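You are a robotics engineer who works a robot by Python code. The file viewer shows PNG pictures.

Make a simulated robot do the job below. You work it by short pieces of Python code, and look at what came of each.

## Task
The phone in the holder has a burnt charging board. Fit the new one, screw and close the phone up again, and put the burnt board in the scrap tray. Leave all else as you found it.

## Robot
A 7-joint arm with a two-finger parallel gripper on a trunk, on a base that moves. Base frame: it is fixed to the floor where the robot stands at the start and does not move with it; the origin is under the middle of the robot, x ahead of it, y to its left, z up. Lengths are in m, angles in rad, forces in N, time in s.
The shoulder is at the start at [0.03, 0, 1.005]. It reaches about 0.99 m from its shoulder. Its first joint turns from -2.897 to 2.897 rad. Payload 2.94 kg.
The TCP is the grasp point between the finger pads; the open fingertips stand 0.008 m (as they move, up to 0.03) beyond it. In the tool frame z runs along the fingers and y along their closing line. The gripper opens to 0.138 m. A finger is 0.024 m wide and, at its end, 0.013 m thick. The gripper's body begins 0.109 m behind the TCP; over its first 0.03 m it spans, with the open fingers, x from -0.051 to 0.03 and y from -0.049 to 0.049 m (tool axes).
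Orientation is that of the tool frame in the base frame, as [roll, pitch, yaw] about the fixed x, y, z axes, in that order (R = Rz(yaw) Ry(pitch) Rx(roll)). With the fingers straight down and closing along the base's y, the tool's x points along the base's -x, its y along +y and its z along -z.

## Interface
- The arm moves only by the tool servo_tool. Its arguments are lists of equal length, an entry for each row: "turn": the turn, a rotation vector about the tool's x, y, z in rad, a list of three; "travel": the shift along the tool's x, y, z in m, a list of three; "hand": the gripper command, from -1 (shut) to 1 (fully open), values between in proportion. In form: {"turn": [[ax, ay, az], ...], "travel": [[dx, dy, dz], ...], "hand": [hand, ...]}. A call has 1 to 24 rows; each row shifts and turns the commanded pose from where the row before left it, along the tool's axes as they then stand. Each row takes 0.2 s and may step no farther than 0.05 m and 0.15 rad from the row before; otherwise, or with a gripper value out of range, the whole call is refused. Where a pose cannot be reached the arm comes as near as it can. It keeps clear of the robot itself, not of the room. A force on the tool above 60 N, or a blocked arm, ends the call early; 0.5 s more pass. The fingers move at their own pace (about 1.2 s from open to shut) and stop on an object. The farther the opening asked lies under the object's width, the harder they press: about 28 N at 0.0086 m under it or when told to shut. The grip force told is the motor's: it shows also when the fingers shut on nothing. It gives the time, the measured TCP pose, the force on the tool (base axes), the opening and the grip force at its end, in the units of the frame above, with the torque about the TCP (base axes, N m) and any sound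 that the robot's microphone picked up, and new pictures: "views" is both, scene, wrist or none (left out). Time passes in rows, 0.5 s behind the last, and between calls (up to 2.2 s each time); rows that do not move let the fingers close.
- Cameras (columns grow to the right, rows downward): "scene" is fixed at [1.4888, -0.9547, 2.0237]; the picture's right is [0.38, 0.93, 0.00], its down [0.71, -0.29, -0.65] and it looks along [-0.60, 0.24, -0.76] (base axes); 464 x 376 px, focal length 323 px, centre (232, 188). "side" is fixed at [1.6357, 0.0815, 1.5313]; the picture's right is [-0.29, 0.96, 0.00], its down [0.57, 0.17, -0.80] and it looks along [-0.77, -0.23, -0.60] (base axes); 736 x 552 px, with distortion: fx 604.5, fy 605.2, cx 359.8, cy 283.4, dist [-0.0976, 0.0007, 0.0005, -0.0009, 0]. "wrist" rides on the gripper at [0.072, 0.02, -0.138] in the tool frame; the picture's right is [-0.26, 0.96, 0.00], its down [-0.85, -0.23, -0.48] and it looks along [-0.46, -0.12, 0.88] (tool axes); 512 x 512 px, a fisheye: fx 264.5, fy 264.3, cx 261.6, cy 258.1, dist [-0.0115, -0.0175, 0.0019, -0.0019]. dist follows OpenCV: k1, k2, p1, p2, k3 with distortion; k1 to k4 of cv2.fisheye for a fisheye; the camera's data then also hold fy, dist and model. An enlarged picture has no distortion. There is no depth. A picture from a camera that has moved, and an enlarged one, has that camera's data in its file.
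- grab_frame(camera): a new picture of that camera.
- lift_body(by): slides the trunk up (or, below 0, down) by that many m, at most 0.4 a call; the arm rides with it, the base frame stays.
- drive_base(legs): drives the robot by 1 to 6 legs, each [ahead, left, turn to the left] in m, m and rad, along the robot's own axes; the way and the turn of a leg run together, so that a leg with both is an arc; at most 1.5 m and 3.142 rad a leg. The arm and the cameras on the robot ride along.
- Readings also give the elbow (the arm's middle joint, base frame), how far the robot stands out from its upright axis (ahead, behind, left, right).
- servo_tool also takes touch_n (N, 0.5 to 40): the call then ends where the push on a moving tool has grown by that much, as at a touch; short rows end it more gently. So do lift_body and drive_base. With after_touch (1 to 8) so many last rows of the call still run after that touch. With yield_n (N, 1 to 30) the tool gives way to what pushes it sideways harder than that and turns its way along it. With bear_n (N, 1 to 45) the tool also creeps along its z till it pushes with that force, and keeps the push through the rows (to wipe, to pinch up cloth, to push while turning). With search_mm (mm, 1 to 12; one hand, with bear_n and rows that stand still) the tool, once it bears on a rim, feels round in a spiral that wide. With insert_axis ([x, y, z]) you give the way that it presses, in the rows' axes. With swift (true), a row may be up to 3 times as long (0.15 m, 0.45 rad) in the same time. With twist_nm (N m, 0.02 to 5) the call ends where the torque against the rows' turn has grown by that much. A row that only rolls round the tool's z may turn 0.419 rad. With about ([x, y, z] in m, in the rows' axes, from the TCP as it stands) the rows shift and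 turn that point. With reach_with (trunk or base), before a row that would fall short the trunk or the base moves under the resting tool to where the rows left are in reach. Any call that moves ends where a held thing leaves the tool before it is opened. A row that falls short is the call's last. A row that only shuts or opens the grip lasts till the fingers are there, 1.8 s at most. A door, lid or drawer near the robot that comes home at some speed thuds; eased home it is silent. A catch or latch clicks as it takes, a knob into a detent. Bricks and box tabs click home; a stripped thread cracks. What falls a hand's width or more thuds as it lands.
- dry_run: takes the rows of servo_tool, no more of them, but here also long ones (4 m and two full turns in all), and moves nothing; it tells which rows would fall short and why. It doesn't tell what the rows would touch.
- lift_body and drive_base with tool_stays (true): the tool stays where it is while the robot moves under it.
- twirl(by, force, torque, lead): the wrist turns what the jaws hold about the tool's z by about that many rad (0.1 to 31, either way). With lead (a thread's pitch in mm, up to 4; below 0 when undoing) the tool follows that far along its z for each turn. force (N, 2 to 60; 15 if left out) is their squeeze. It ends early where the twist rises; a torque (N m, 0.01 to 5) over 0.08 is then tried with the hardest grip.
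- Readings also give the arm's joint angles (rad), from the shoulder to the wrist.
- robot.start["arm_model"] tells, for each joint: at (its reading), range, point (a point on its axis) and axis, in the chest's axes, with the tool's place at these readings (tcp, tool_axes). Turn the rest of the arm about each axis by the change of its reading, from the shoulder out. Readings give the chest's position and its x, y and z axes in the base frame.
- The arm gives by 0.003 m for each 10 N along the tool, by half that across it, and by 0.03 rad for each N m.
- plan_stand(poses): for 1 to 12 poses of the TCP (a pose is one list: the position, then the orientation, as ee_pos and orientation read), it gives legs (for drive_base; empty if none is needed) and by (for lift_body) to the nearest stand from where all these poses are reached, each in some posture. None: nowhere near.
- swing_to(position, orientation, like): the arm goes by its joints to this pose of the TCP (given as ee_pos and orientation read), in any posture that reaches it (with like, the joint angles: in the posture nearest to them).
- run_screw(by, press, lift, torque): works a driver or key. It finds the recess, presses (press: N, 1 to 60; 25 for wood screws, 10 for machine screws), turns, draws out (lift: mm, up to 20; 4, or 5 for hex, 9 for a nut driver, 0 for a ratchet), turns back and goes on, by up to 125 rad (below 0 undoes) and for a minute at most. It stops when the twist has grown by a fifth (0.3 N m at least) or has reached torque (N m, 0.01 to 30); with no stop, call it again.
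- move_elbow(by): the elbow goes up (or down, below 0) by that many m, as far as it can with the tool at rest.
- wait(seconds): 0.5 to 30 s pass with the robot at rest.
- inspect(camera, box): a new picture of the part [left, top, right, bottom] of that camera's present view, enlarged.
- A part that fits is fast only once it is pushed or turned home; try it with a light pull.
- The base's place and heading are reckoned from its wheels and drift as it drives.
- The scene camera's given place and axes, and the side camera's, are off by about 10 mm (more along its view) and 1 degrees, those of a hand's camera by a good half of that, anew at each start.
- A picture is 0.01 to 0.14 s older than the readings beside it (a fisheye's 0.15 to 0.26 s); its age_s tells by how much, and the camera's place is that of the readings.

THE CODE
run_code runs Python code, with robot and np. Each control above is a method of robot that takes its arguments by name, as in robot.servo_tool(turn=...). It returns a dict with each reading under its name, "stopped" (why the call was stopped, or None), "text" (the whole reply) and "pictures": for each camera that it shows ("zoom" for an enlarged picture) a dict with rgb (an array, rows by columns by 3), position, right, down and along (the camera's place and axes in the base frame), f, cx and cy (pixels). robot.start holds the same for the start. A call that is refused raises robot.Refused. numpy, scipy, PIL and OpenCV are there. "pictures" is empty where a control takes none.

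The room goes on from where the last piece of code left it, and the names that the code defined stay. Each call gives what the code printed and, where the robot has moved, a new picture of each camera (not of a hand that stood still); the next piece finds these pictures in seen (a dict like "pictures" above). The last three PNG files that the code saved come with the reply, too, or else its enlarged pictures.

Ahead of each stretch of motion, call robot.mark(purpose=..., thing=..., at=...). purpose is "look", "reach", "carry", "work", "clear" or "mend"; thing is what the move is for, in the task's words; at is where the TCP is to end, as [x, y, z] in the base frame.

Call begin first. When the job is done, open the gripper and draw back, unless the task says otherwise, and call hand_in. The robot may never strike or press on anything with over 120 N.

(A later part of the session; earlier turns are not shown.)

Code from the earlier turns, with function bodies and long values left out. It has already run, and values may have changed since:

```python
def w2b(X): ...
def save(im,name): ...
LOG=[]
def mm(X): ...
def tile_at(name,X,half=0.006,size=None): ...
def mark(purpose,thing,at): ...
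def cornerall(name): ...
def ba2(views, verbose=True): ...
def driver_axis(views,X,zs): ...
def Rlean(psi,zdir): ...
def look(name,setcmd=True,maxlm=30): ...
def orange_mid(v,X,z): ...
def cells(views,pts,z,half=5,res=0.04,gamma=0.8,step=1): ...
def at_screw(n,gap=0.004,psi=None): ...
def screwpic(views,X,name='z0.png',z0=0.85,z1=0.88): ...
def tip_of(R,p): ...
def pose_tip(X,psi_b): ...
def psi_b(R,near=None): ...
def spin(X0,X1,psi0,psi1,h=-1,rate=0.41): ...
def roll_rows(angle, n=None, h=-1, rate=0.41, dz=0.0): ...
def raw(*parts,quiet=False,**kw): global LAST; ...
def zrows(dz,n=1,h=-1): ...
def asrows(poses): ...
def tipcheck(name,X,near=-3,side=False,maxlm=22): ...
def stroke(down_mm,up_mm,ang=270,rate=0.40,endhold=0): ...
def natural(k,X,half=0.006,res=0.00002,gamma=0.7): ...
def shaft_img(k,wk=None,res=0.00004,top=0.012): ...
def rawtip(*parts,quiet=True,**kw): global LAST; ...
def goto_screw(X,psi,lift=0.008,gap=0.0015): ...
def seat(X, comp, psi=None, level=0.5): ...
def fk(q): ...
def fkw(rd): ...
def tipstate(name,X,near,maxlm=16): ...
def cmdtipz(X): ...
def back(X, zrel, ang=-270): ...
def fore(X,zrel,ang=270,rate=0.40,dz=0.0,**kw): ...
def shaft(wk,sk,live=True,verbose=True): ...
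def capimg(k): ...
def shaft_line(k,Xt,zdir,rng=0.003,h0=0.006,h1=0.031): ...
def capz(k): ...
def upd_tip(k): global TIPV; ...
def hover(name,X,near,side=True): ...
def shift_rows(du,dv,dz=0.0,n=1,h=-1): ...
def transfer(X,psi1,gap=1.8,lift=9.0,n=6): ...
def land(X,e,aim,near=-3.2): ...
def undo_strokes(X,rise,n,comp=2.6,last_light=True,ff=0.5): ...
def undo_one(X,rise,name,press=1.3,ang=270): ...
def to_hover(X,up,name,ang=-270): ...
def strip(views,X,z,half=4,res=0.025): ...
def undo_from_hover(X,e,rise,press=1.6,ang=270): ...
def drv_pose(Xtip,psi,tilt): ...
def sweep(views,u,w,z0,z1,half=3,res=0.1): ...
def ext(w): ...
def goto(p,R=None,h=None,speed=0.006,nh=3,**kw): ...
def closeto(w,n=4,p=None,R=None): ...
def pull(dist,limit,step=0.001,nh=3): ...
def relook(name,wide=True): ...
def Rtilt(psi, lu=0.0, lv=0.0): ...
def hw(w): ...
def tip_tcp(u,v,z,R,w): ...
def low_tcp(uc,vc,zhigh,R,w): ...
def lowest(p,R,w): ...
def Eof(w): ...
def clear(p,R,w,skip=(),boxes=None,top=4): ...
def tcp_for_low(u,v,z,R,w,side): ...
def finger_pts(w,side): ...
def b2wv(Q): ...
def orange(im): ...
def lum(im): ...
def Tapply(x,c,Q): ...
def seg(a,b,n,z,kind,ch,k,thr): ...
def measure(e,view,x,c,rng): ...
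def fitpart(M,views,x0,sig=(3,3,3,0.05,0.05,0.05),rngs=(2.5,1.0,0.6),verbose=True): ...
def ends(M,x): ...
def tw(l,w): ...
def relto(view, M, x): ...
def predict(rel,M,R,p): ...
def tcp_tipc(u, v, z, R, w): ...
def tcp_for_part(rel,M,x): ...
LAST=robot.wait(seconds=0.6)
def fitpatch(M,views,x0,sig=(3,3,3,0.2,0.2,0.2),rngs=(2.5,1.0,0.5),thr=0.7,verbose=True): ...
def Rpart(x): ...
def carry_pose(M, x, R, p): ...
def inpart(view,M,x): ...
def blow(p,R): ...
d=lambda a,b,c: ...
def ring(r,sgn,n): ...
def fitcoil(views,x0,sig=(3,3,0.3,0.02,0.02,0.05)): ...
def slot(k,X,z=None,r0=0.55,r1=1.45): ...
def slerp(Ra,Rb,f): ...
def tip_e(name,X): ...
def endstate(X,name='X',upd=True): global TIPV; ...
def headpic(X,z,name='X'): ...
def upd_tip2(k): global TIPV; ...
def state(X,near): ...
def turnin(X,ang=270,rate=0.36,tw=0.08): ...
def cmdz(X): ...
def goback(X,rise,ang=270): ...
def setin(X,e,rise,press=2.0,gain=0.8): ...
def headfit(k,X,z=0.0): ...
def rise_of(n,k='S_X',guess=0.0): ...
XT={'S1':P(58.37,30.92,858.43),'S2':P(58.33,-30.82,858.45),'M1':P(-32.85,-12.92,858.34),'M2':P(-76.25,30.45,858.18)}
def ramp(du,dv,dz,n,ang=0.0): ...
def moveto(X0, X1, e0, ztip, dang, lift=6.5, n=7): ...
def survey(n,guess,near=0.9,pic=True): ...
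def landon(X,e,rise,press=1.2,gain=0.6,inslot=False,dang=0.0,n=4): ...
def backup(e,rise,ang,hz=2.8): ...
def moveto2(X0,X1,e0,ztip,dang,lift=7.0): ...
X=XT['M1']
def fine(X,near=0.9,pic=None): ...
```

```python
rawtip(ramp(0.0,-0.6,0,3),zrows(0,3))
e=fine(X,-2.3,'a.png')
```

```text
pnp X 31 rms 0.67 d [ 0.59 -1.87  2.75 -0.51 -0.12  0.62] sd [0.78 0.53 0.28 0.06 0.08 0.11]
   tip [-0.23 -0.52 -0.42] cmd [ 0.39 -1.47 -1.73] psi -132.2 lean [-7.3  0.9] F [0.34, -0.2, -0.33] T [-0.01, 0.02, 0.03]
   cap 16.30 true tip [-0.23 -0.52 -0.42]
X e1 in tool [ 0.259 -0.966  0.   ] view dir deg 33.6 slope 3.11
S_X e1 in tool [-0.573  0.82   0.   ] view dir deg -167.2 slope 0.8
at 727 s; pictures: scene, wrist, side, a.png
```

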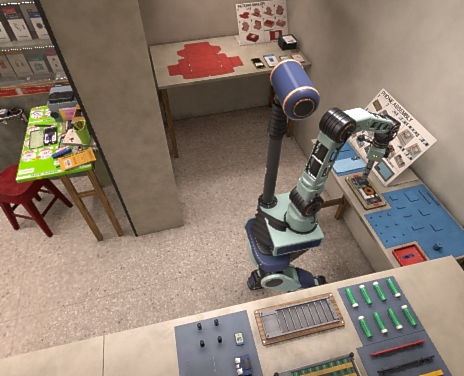

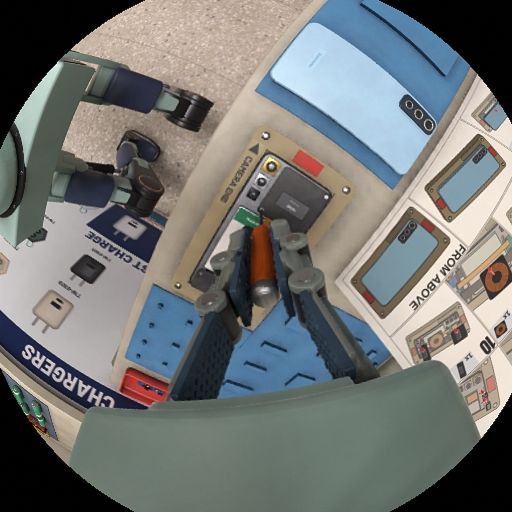

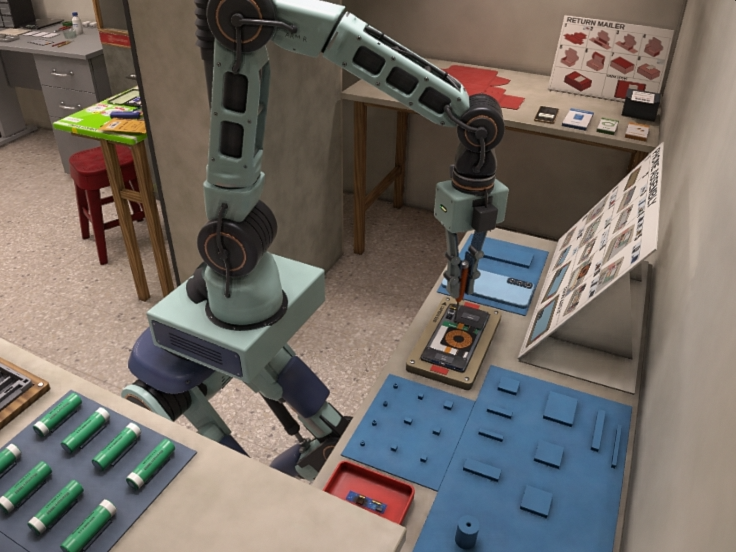

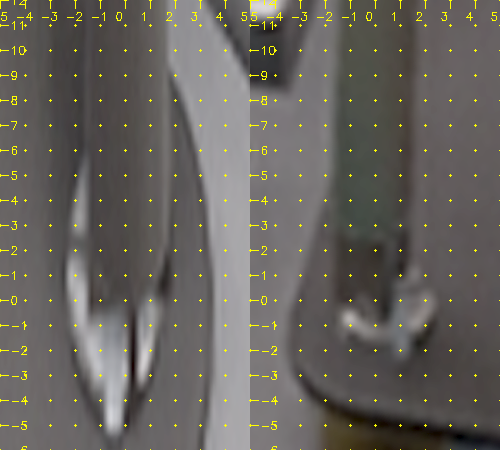

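```python
rawtip(ramp(0.08,0.97,0,2),zrows(0,3))
e=fine(X,-2.3,'a.png')
```

```text
pnp X 31 rms 0.61 d [-0.27 -1.78  2.61  0.44  1.45  0.42] sd [0.79 0.52 0.28 0.06 0.08 0.1 ]
   tip [ 0.16  0.49 -0.51] cmd [ 0.47 -0.5  -1.73] psi -132.2 lean [-7.3  0.1] F [0.03, -0.36, -0.22] T [-0.01, 0.0, -0.02]
   cap 16.35 true tip [ 0.13  0.46 -0.51]
X e1 in tool [ 0.259 -0.966  0.   ] view dir deg 33.5 slope 3.12
S_X e1 in tool [-0.574  0.819  0.   ] view dir deg -167.3 slope 0.8
at 728 s; pictures: scene, wrist, side, a.png
```

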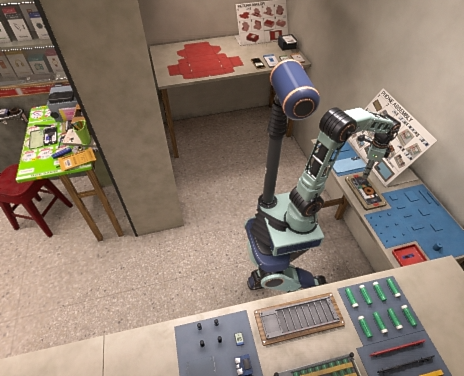

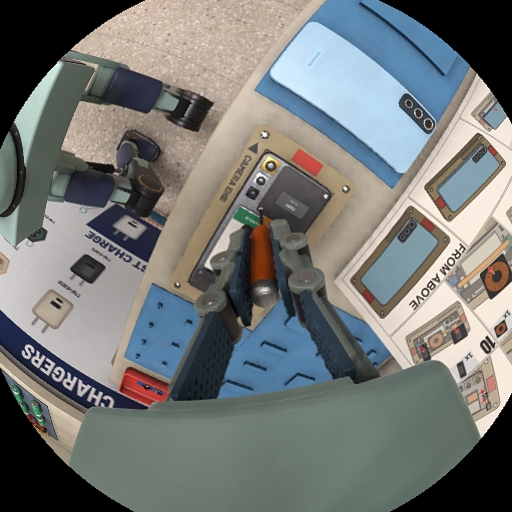

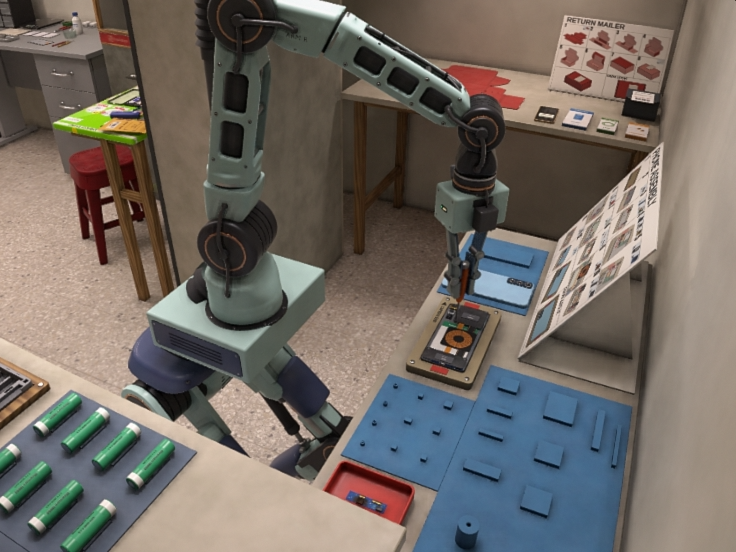

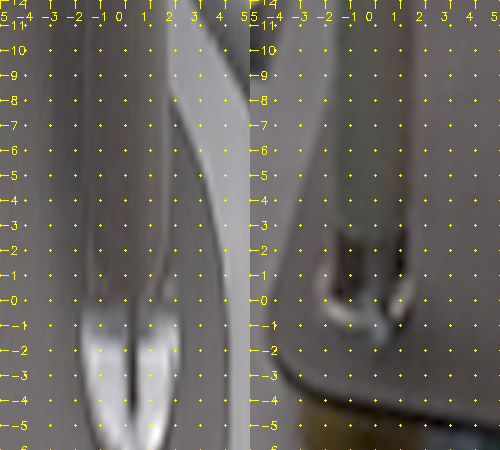

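```python
rawtip(ramp(-0.18,-1.44,0,2),zrows(0,2),ramp(0.08,0.97,0,2),zrows(0,3))
e=fine(X,-2.3,'a.png')
```

```text
pnp X 31 rms 0.63 d [-0.05 -1.91  2.4  -0.13  0.38 -0.42] sd [0.78 0.52 0.28 0.06 0.08 0.11]
   tip [ 1.06 -0.19 -0.53] cmd [ 0.35 -0.99 -1.73] psi -132.2 lean [-7.5  0.9] F [0.15, 0.17, -0.35] T [-0.02, 0.0, 0.03]
   cap 16.30 true tip [ 1.08 -0.16 -0.53]
X e1 in tool [ 0.259 -0.966 -0.   ] view dir deg 33.6 slope 3.11
S_X e1 in tool [-0.572  0.82  -0.   ] view dir deg -167.2 slope 0.8
at 730 s; pictures: scene, wrist, side, a.png
```

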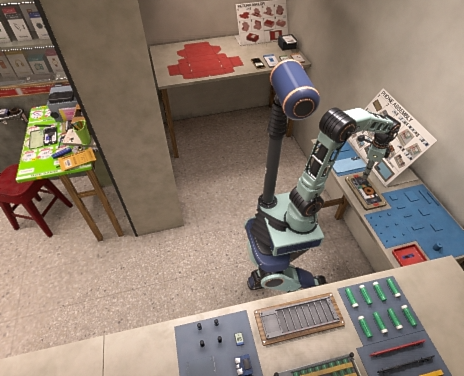

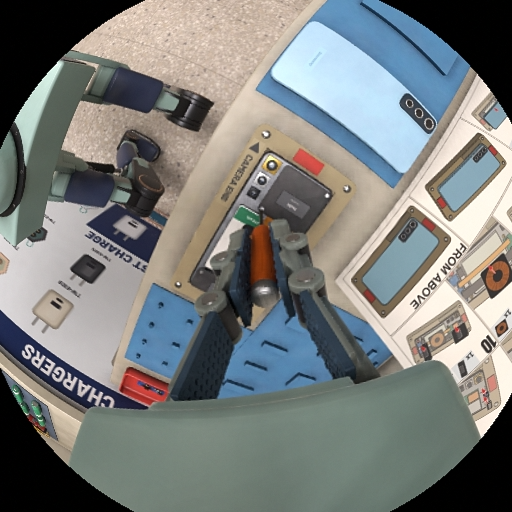

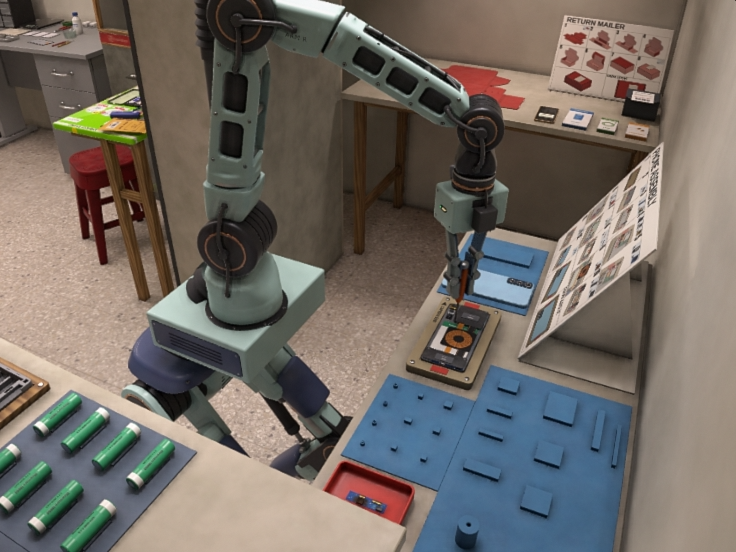

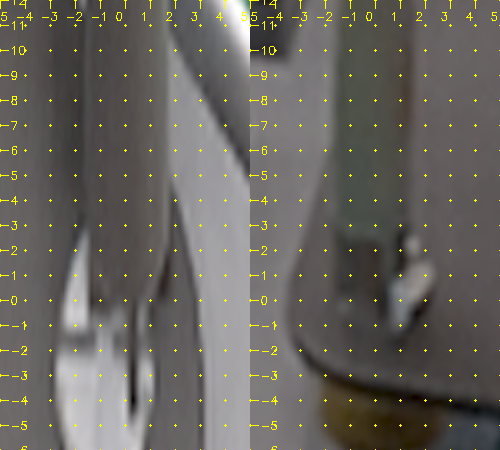

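```python
q0=LAST['joint angles'];c0=LAST['chest position']
rawtip(ramp(-1.0,0.1,0,2),zrows(0,3))
e=fine(X,-2.3,'a.png')
for l in LOG[-7:]: print(l[0]['joint angles'],l[0]['chest position'],l[0]['ee_pos'])
```

```text
pnp X 31 rms 0.75 d [ 0.23 -2.    1.68 -0.12  0.89  0.61] sd [0.8  0.53 0.29 0.06 0.08 0.11]
   tip [ 0.06  0.12 -0.58] cmd [-0.63 -0.87 -1.73] psi -132.2 lean [-7.3  0.9] F [-0.17, -0.27, 0.02] T [0.04, 0.0, 0.0]
   cap 16.30 true tip [ 0.06  0.12 -0.58]
X e1 in tool [ 0.259 -0.966 -0.   ] view dir deg 33.7 slope 3.11
S_X e1 in tool [-0.573  0.819 -0.   ] view dir deg -167.3 slope 0.8
[-0.227, 0.051, 0.115, 2.019, 0.003, 1.068, 1.033] [0.8562, -0.3917, 1.0057] [0.804, 0.0109, 0.9543]
[-0.227, 0.052, 0.115, 2.021, 0.003, 1.065, 1.035] [0.8562, -0.3917, 1.0057] [0.8055, 0.0092, 0.9538]
[-0.227, 0.052, 0.115, 2.021, 0.003, 1.065, 1.035] [0.8562, -0.3917, 1.0057] [0.8055, 0.0093, 0.9538]
[-0.229, 0.051, 0.115, 2.023, 0.003, 1.065, 1.035] [0.8562, -0.3917, 1.0057] [0.8049, 0.0099, 0.9525]
[-0.227, 0.052, 0.115, 2.021, 0.002, 1.065, 1.035] [0.8562, -0.3918, 1.0057] [0.8052, 0.0084, 0.9524]
[-0.227, 0.051, 0.113, 2.025, 0.003, 1.065, 1.031] [0.8562, -0.3918, 1.0057] [0.8065, 0.009, 0.9533]
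[-0.227, 0.051, 0.115, 2.023, 0.003, 1.065, 1.035] [0.8562, -0.3918, 1.0057] [0.8052, 0.0091, 0.9523]
at 731 s; pictures: scene, wrist, side, a.png
```

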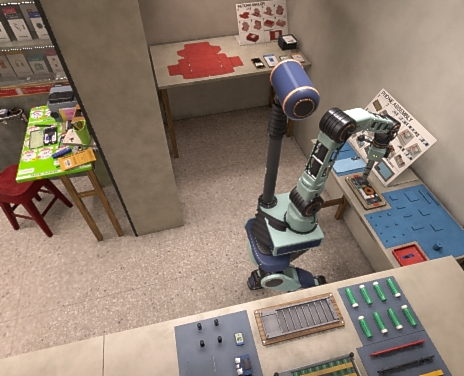

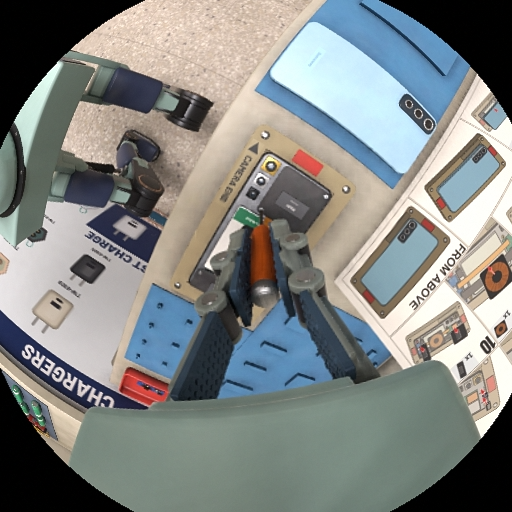

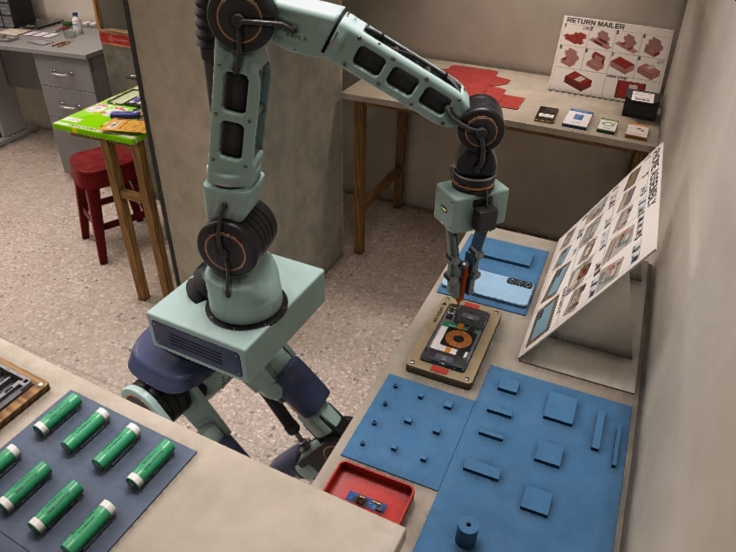

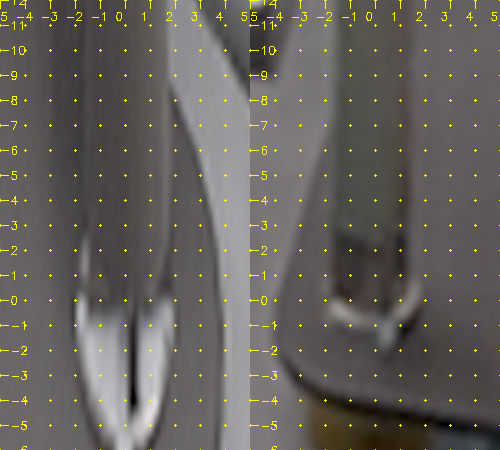

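```python
r=rawtip(zrows(0.0018,3),zrows(0,2));print(r['wrist_force'],r.get('mean force'))
r=rawtip(roll_rows(np.radians(-36),n=20),zrows(0,3),twist_nm=0.07,quiet=False)
e=fine(X,-2.8,'a.png')
```

```text
[0.8, -1.1, 2.5] [0.01, 0.14, 2.57]
t 735.5 b [-30.  -11.9 950.8] F [0.5, 0.3, 0.5] T [0.07, -0.05, 0.1] w 0.0161 ff 28.4 q [-0.241, 0.047, 0.103, 2.03, 0.0, 1.058, 1.468] chest z 1.0056 stop stopped in row 16: the torque grew by the amount asked; the commanded pose is now the measured one
 pnp X 33 rms 0.65 d [-0.18 -2.11  2.85 -0.18  0.37  0.28] sd [0.57 0.45 0.25 0.06 0.06 0.07]
   tip [-0.08  0.25 -1.54] cmd [-0.58  0.39 -2.62] psi -156.9 lean [-4.9  4.5] F [0.5, 0.3, 0.5] T [0.07, -0.05, 0.1]
   cap 16.20 true tip [-0.02  0.28 -1.55]
X e1 in tool [ 0.259 -0.966  0.   ] view dir deg 9.0 slope 3.09
S_X e1 in tool [-0.176  0.984 -0.   ] view dir deg -167.3 slope 0.8
at 737 s; pictures: scene, wrist, side, a.png
```

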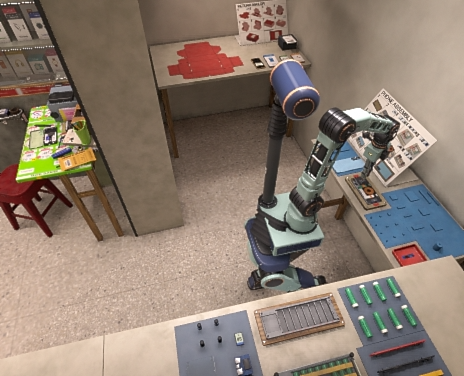

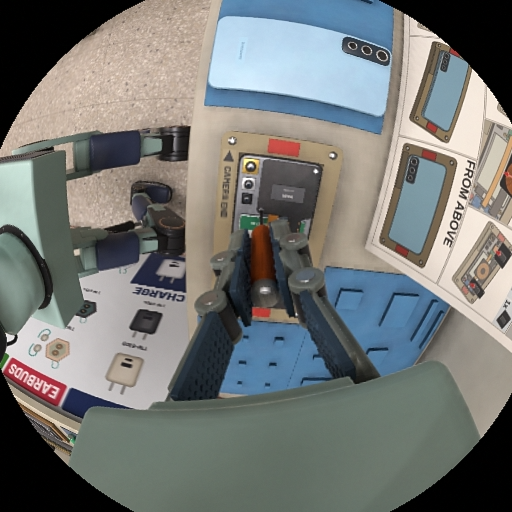

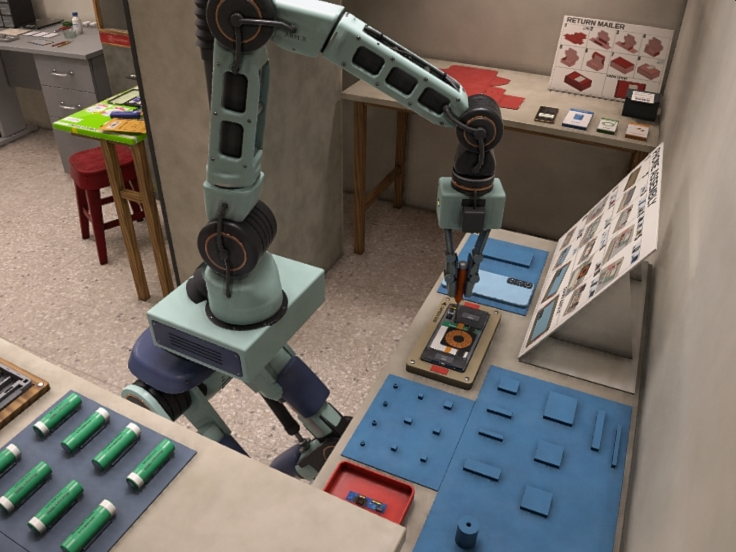

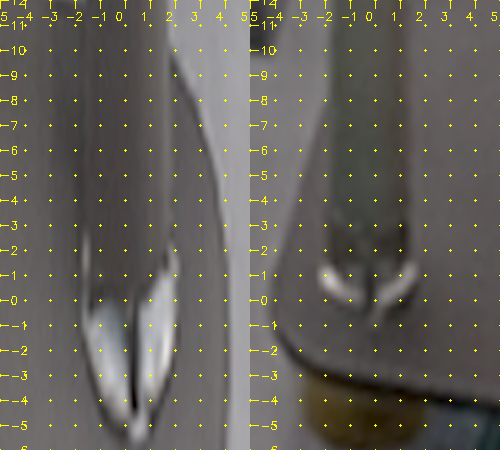

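```python
r=rawtip(zrows(0.0012,1),roll_rows(np.radians(-2),n=3),zrows(0,2),quiet=False)
e=state(X,-2.8)
save(shaft_img('X'),'a.png')
```

```text
t 737.8 b [-30.1 -12.  950.7] F [-0.5, -0.8, 2.7] T [-0.04, -0.01, 0.16] w 0.0161 ff 27.4 q [-0.243, 0.047, 0.103, 2.03, 0.0, 1.058, 1.504] chest z 1.0057 stop 
    mean force : [0.0, -0.72, 2.4]
 pnp X 22 rms 0.54 d [-0.04 -2.23  1.12 -0.24 -0.13  0.96] sd [0.67 0.59 0.33 0.07 0.07 0.08]
   tip [-0.01  0.29 -1.58] cmd [-0.52  0.42 -3.82] psi -158.9 lean [-3.9  5.2] F [0.0, -0.72, 2.4] T [-0.04, -0.01, 0.16]
   cap 16.20 x 2.78 true tip [-0.01  0.29 -1.58]
X e1 in tool [ 0.259 -0.966 -0.   ] view dir deg 7.1 slope 3.08
at 738 s; pictures: scene, wrist, side, a.png
```

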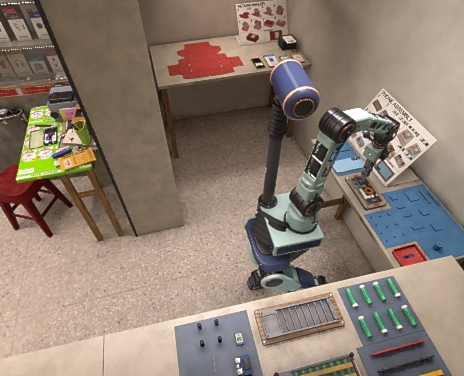

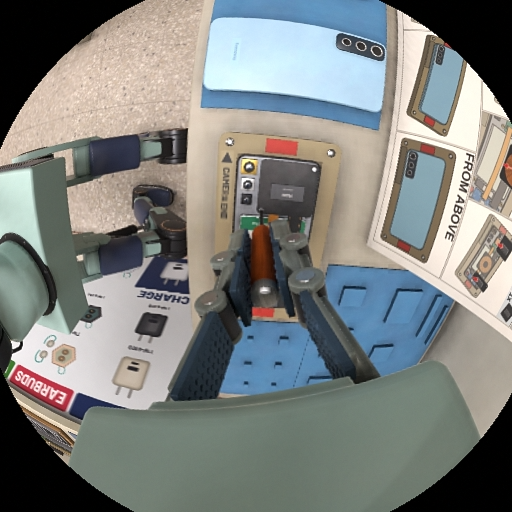

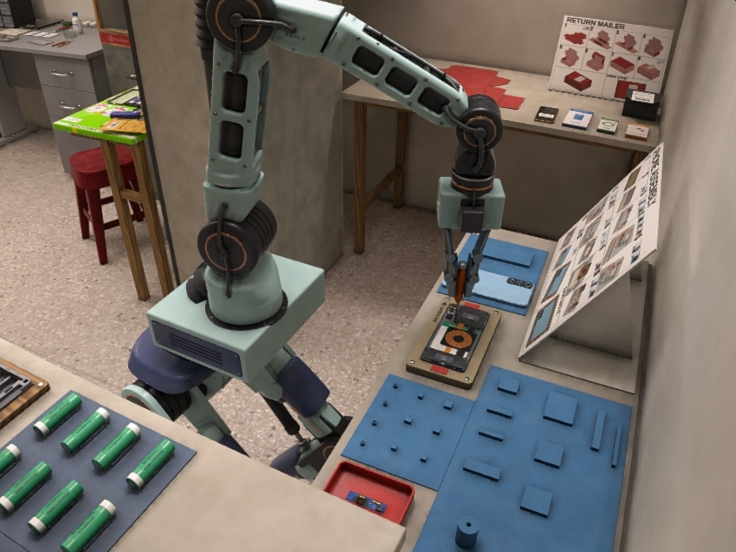

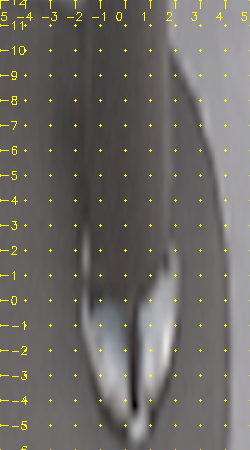

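```python
mark('reach','second screw of the main plate',XT['M2']+np.array([0,0,0.099]))
rawtip(roll_rows(np.radians(6),n=2),zrows(-0.0056,2))
e0=np.array([0.0,0.0,3.2])
moveto2(XT['M1'],XT['M2'],e0,4.0,218)
X=XT['M2']
e,ri,sl=survey('M2',1.05)
tile_at('S_X',XT['M1'],0.008);print('M1',rise_of('M1','S_X',0.0),slot('S_X',XT['M1'],mm(XT['M1'])[2]))
```

```text
Traceback (most recent call last):
  File "code289", line 4, in <module>
    moveto2(XT['M1'],XT['M2'],e0,4.0,218)
    ~~~~~~~^^^^^^^^^^^^^^^^^^^^^^^^^^^^^^
  File "code268", line 4, in moveto2
    return moveto(X0,X1,e0,ztip,dang,lift=lift,n=min(n,17))
  File "code255", line 11, in moveto
    return rawtip(dict(turn=U,travel=T,hand=[-1]*n),*([roll_rows(rest)] if abs(rest)>1e-3 else []),zrows(-dz2/1000,3),zrows(0,3))
  File "code57", line 9, in rawtip
    r=robot.servo_tool(**rows,about=[float(x) for x in a-AX],**kw);LAST=r
Refused: turn must be a list of 1 to 24 entries
at 740 s; pictures: scene, wrist, side
```

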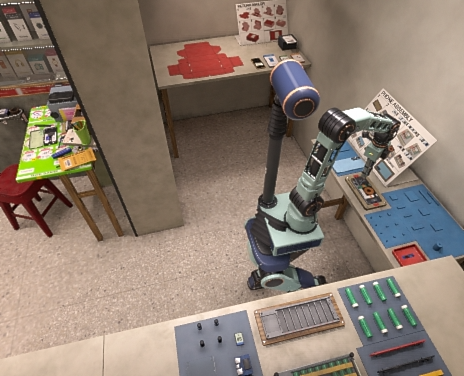

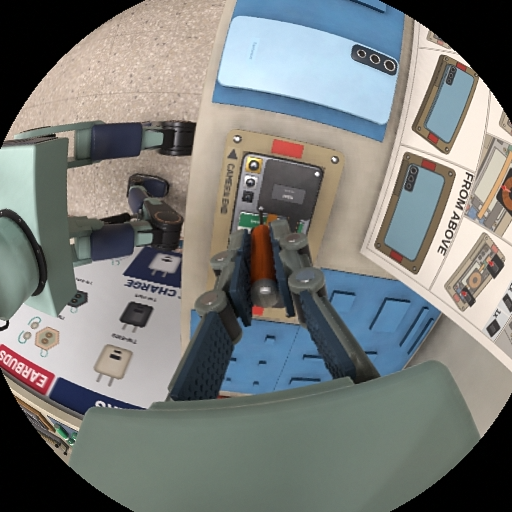

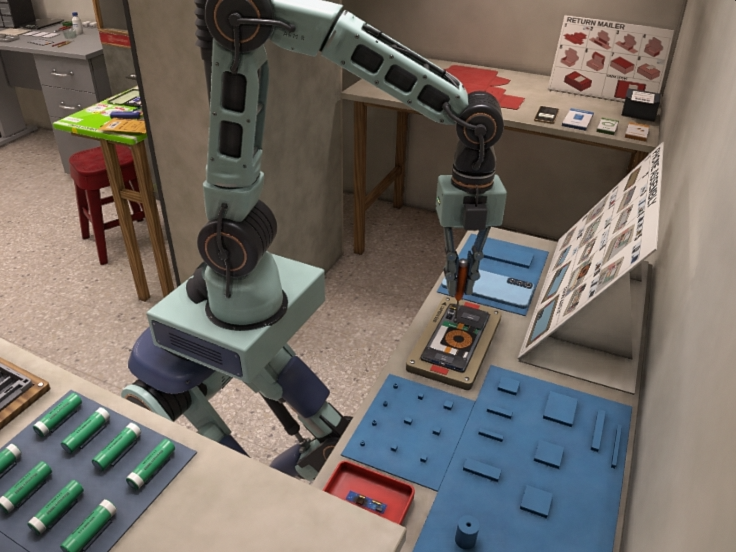

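```python
e0=state(XT['M1'],-2.7)
moveto(XT['M1'],XT['M2'],e0,4.0,217,lift=7.0,n=12)
X=XT['M2']
e,ri,sl=survey('M2',1.05)
tile_at('S_X',XT['M1'],0.008);print('M1',rise_of('M1','S_X',0.0),slot('S_X',XT['M1'],mm(XT['M1'])[2]))
```

```text
pnp X 20 rms 0.62 d [ 1.71 -2.29  2.56 -0.88  0.97  0.38] sd [1.17 0.92 0.43 0.1  0.13 0.12]
   tip [-0.07  0.13  2.59] cmd [-0.48  0.4   1.78] psi -153.3 lean [-4.8  6.4] F [0.1, 0.8, 0.3] T [-0.04, 0.01, 0.0]
   cap 16.20 x 2.78 true tip [-0.07  0.13  2.59]
 pnp X 28 rms 0.65 d [-0.91 -0.93  2.23  0.15 -0.36 -0.01] sd [0.63 0.45 0.26 0.05 0.06 0.05]
   tip [0.37 0.41 4.05] cmd [-0.44  0.28  3.19] psi 63.8 lean [-7.9  1.1] F [-0.08, 0.43, -0.54] T [0.01, -0.01, 0.0]
   cap 16.20 true tip [0.37 0.41 4.05]
   M2 rise 1.09 side -0.02 slot 24.6 (q 0.39)
X e1 in tool [ 0.259 -0.966 -0.   ] view dir deg -132.3 slope 3.0
S_X e1 in tool [ 0.813 -0.582 -0.   ] view dir deg -170.7 slope 0.76
M1 (np.float64(-0.004348988574012579), np.float64(0.06181782884165468)) (np.float32(22.743355), np.float32(0.29117954), np.float64(0.2770173646578141), np.float64(-0.026093292475314906))
at 745 s; pictures: scene, wrist, side, a.png
```

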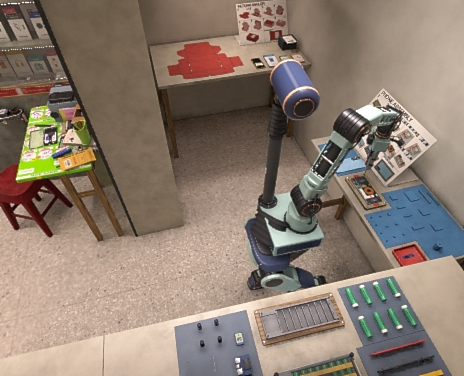

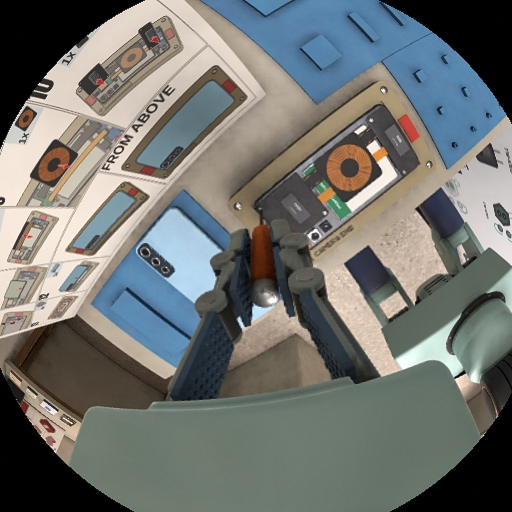

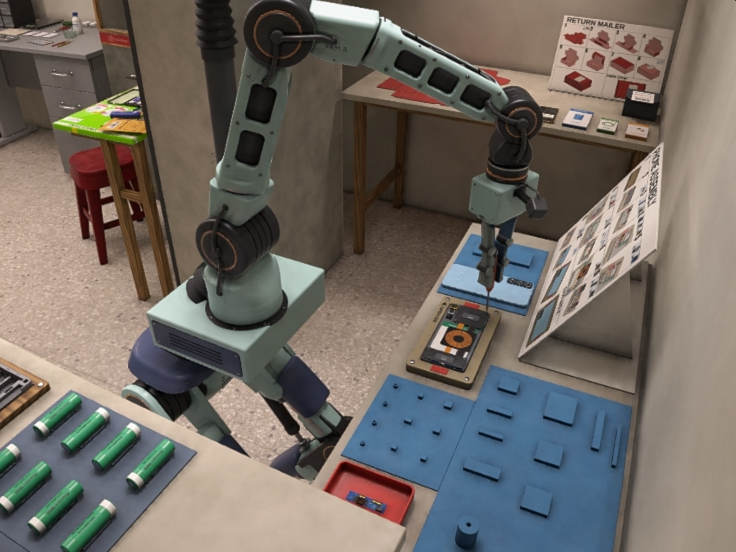

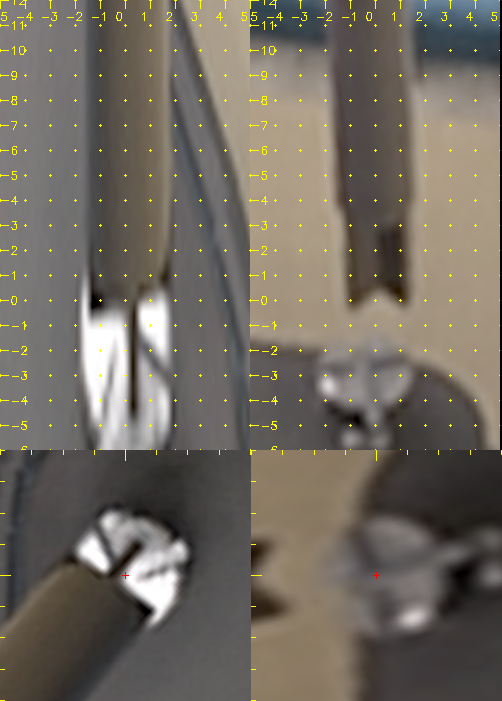

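```python
mark('work','second screw of the main plate',X+np.array([0,0,0.095]))
e=landon(X,e,1.05,inslot=False,press=1.6,gain=0.7)
if np.hypot(e[0],e[1])<1.1:
    e,r=turnin(X,ang=292)
    if not r['stopped']:
        backup(e,0.8,292)
        e,ri,sl=survey('M2',0.8)
```

```text
pnp X 28 rms 0.65 d [ 1.15 -0.92  2.63  0.07  0.04 -0.55] sd [0.65 0.45 0.27 0.05 0.06 0.05]
   tip [-0.31  0.75  0.52] cmd [-0.7  -0.01 -2.  ] psi 63.8 lean [-6.6  5.2] F [0.83, -0.04, 4.3] T [-0.01, -0.04, 0.03]
   cap 16.20 true tip [-0.31  0.75  0.52]
 pnp X 21 rms 0.66 d [-1.71 -1.31  2.23  0.37 -0.   -0.18] sd [0.72 0.74 0.43 0.09 0.06 0.08]
   tip [-0.47  0.51  0.34] cmd [-0.7  -0.01 -2.29] psi -228.4 lean [-3.5  6.3] F [0.29, -0.4, 3.0] T [-0.05, 0.04, -0.03]
   cap 15.80 x 2.50 true tip [-0.29  0.3   0.34]
   in-slot [ 2.09  0.12 95.44]
 pnp X 28 rms 0.55 d [-4.87  0.7   2.72 -1.18 -0.45 -0.22] sd [0.63 0.44 0.26 0.05 0.06 0.05]
   tip [0.27 0.67 2.92] cmd [-0.48 -0.23  1.97] psi 63.9 lean [-6.9  2. ] F [-0.28, 0.03, 0.07] T [0.01, 0.02, 0.03]
   cap 15.80 true tip [0.27 0.67 2.92]
   M2 rise 1.03 side 0.00 slot 62.4 (q 0.35)
X e1 in tool [ 0.258 -0.966  0.   ] view dir deg -132.2 slope 3.0
S_X e1 in tool [ 0.814 -0.582  0.   ] view dir deg -170.7 slope 0.76
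at 754 s; pictures: scene, wrist, side, a.png
```

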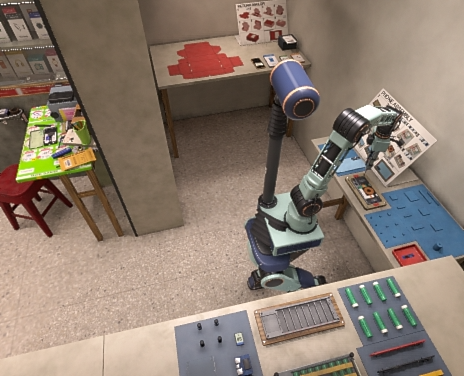

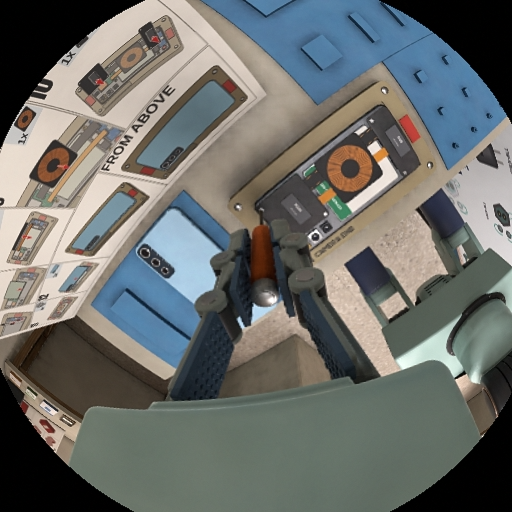

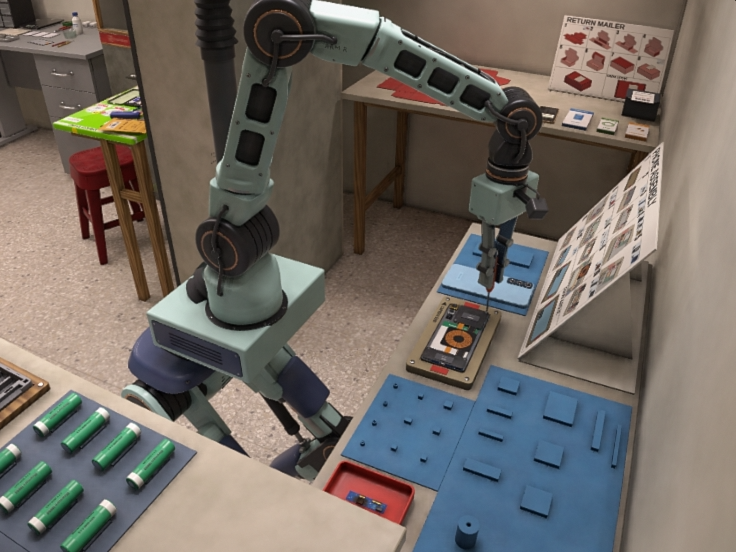

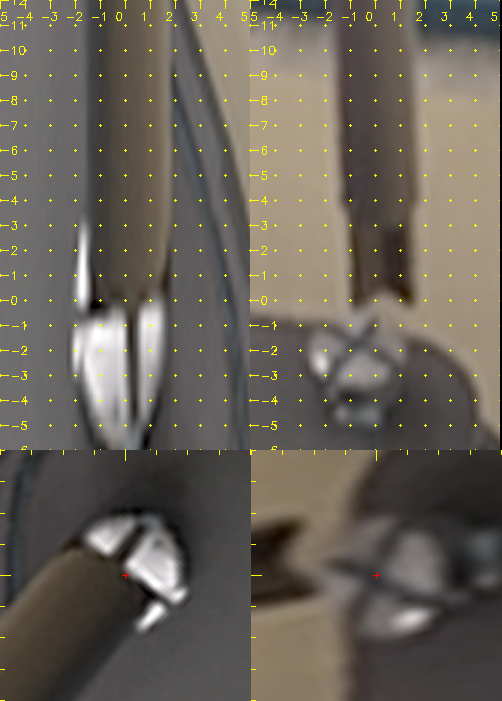

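```python
rawtip(ramp(-0.27,-0.67,-2.1,4,ang=3),zrows(0,3))
e=fine(X,1.1,'a.png')
```

```text
pnp X 28 rms 0.52 d [-0.63 -1.81  2.09 -0.32 -0.71 -0.21] sd [0.65 0.46 0.26 0.05 0.06 0.05]
   tip [ 0.23 -0.1   0.83] cmd [-0.73 -0.91 -0.13] psi 67.1 lean [-7.2  5.2] F [-0.15, 0.06, -0.68] T [0.01, 0.02, 0.04]
   cap 15.80 true tip [ 0.23 -0.1   0.83]
X e1 in tool [ 0.258 -0.966 -0.   ] view dir deg -129.4 slope 3.03
S_X e1 in tool [ 0.843 -0.537 -0.   ] view dir deg -170.7 slope 0.76
at 755 s; pictures: scene, wrist, side, a.png
```

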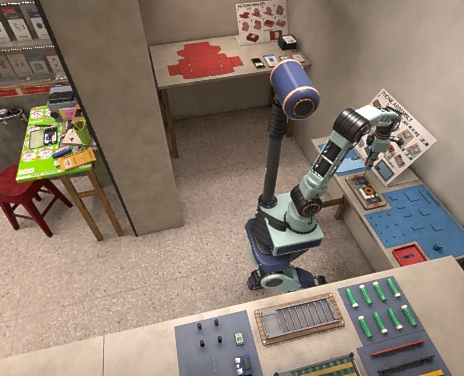

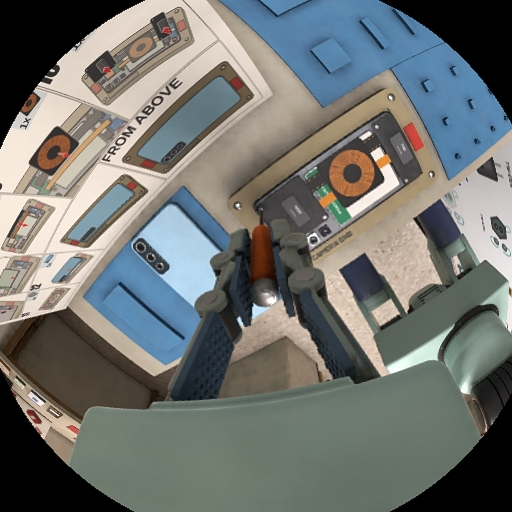

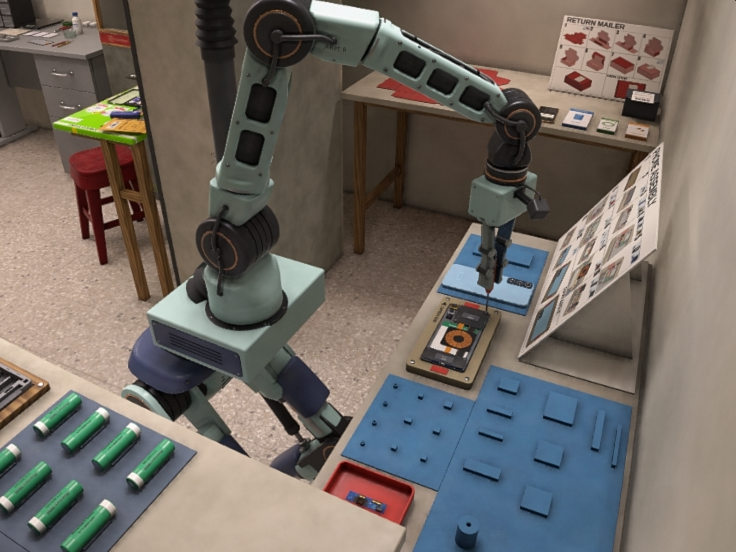

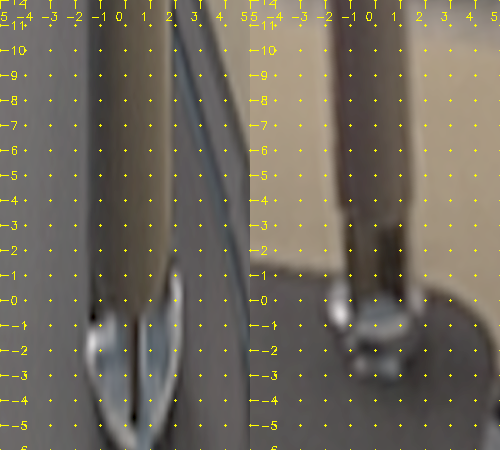

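```python
r=rawtip(ramp(-0.1,0.0,-2.3,3),zrows(0,1),roll_rows(np.radians(-12),n=4),zrows(0,3))
e=fine(X,1.0,'a.png')
```

```text
pnp X 32 rms 0.69 d [-0.7  -1.35  0.85 -0.42 -0.17  0.46] sd [0.59 0.44 0.24 0.05 0.06 0.04]
   tip [ 0.19 -0.14  0.11] cmd [-0.83 -0.91 -2.43] psi 55.0 lean [-5.  6.] F [-0.16, 0.69, 4.49] T [0.03, -0.04, -0.01]
   cap 15.80 true tip [ 0.19 -0.14  0.11]
X e1 in tool [ 0.258 -0.966  0.   ] view dir deg -141.4 slope 3.04
S_X e1 in tool [ 0.711 -0.703  0.   ] view dir deg -170.7 slope 0.77
at 758 s; pictures: scene, wrist, side, a.png
```

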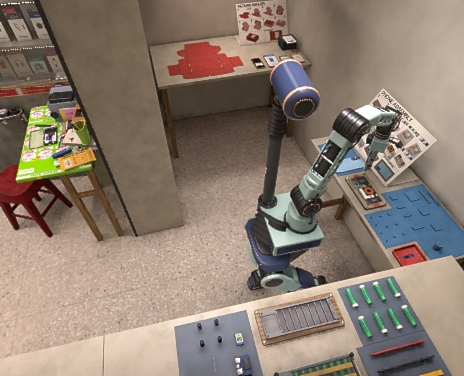

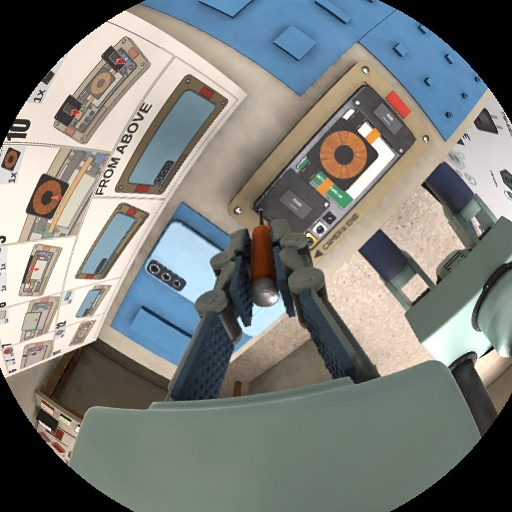

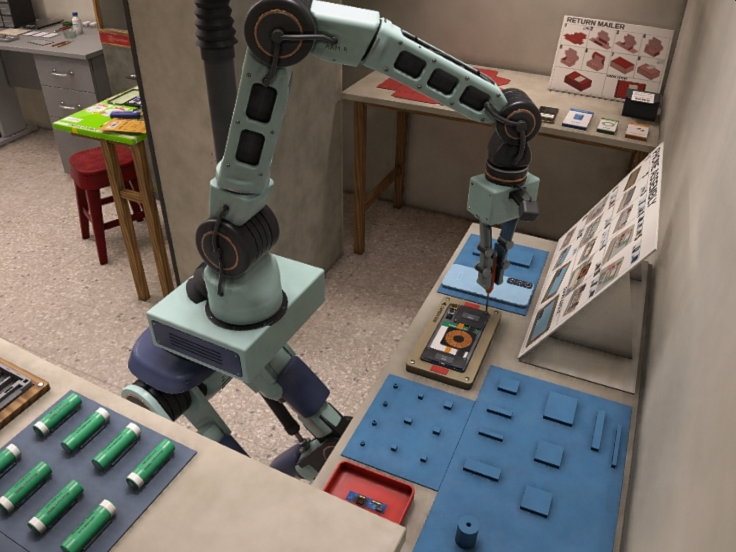

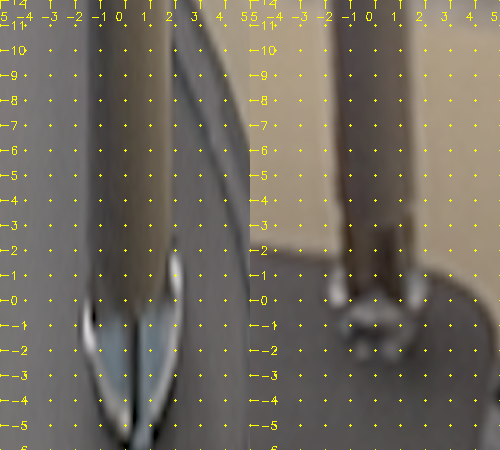

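```python
e,r=turnin(X,ang=283)
if not r['stopped']:
    backup(e,0.75,294)
    e,ri,sl=survey('M2',0.75)
```

```text
pnp X 22 rms 0.71 d [-3.12 -4.06 -0.61 -0.75 -0.31  0.61] sd [0.66 0.73 0.39 0.08 0.06 0.06]
   tip [-1.3  -0.52  0.01] cmd [-0.83 -0.91 -2.71] psi -228.4 lean [-5.3  4.9] F [-1.19, -0.21, 5.17] T [-0.01, 0.03, 0.04]
   cap 16.45 x 2.95 true tip [-1.6  -0.18  0.01]
   in-slot [ 2.03  1.42 95.1 ]
 pnp X 28 rms 0.56 d [-2.73 -1.11 -0.55  0.06  0.33 -0.76] sd [0.66 0.46 0.27 0.05 0.06 0.05]
   tip [-0.04  0.9   3.55] cmd [-1.1  -0.59  2.56] psi 65.8 lean [-5.7  6.8] F [-0.08, 0.29, -0.53] T [-0.01, -0.03, 0.02]
   cap 16.45 true tip [-0.04  0.9   3.55]
   M2 rise 0.54 side -0.03 slot 52.9 (q 0.25)
X e1 in tool [ 0.259 -0.966 -0.   ] view dir deg -130.8 slope 3.07
S_X e1 in tool [ 0.831 -0.557 -0.   ] view dir deg -170.7 slope 0.76
at 765 s; pictures: scene, wrist, side, a.png
```

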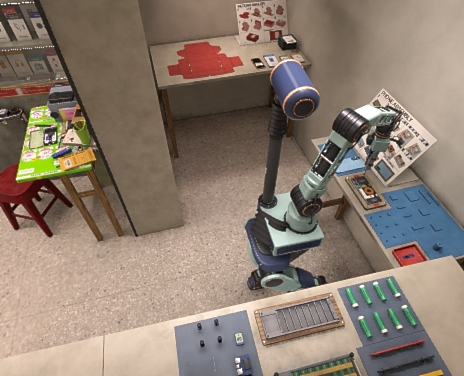

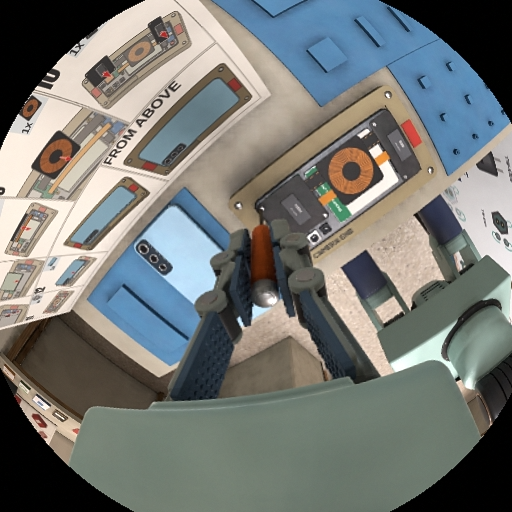

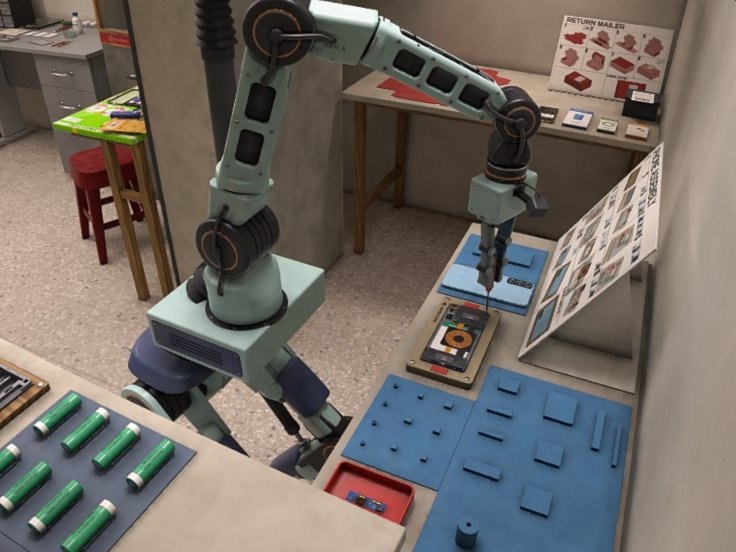

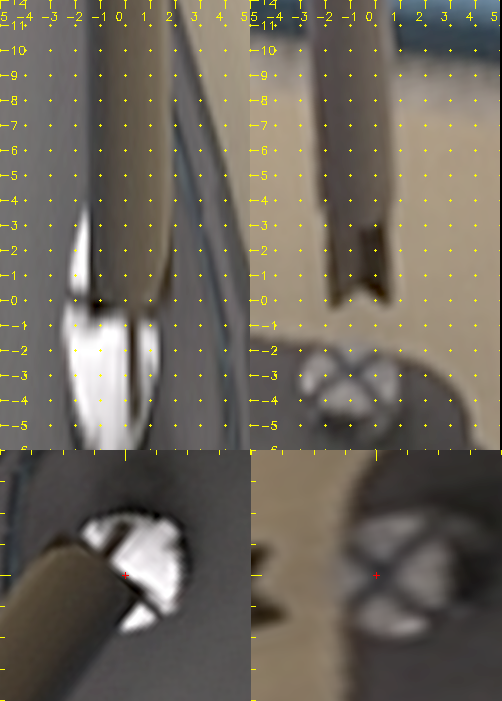

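```python
e,ri,sl=survey('M2',0.55)
```

```text
pnp X 28 rms 0.56 d [-2.73 -1.12 -0.55  0.06  0.33 -0.76] sd [0.66 0.46 0.27 0.05 0.06 0.05]
   tip [-0.04  0.9   3.55] cmd [-1.1  -0.59  2.56] psi 65.8 lean [-5.7  6.8] F [-0.08, 0.29, -0.53] T [-0.01, -0.03, 0.02]
   cap 16.45 true tip [-0.04  0.9   3.55]
   M2 rise 0.53 side -0.03 slot 50.5 (q 0.34)
X e1 in tool [ 0.259 -0.966  0.   ] view dir deg -130.8 slope 3.07
S_X e1 in tool [ 0.831 -0.557 -0.   ] view dir deg -170.7 slope 0.76
at 765 s; pictures: a.png
```

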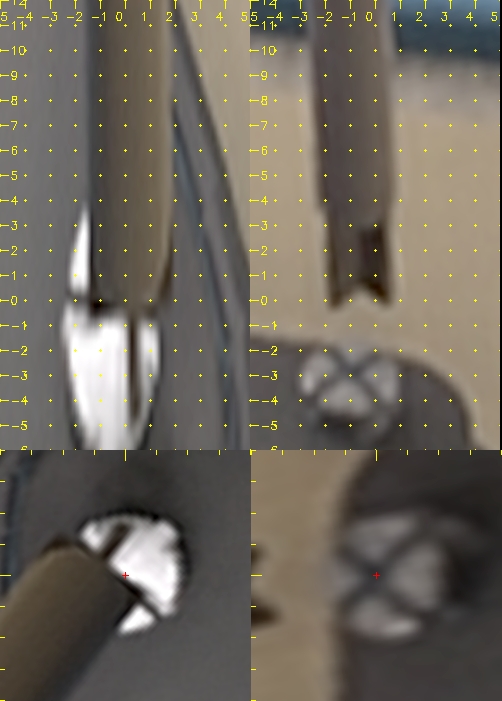

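```python
rawtip(ramp(0,0,-1.8,2),ramp(0,0,-3.2,3),zrows(0,4))
e=fine(X,1.1,'a.png')
```

```text
pnp X 28 rms 0.60 d [-1.82 -0.67  1.99 -0.37 -0.39  0.44] sd [0.66 0.46 0.27 0.05 0.06 0.05]
   tip [-0.17  0.55 -0.01] cmd [-1.1  -0.59 -2.44] psi 65.9 lean [-6.   7.7] F [-0.09, -0.18, 2.2] T [0.0, 0.02, 0.02]
   cap 16.50 true tip [-0.15  0.58 -0.01]
X e1 in tool [ 0.259 -0.966  0.   ] view dir deg -130.9 slope 3.08
S_X e1 in tool [ 0.831 -0.556  0.   ] view dir deg -170.7 slope 0.77
at 767 s; pictures: scene, wrist, side, a.png
```

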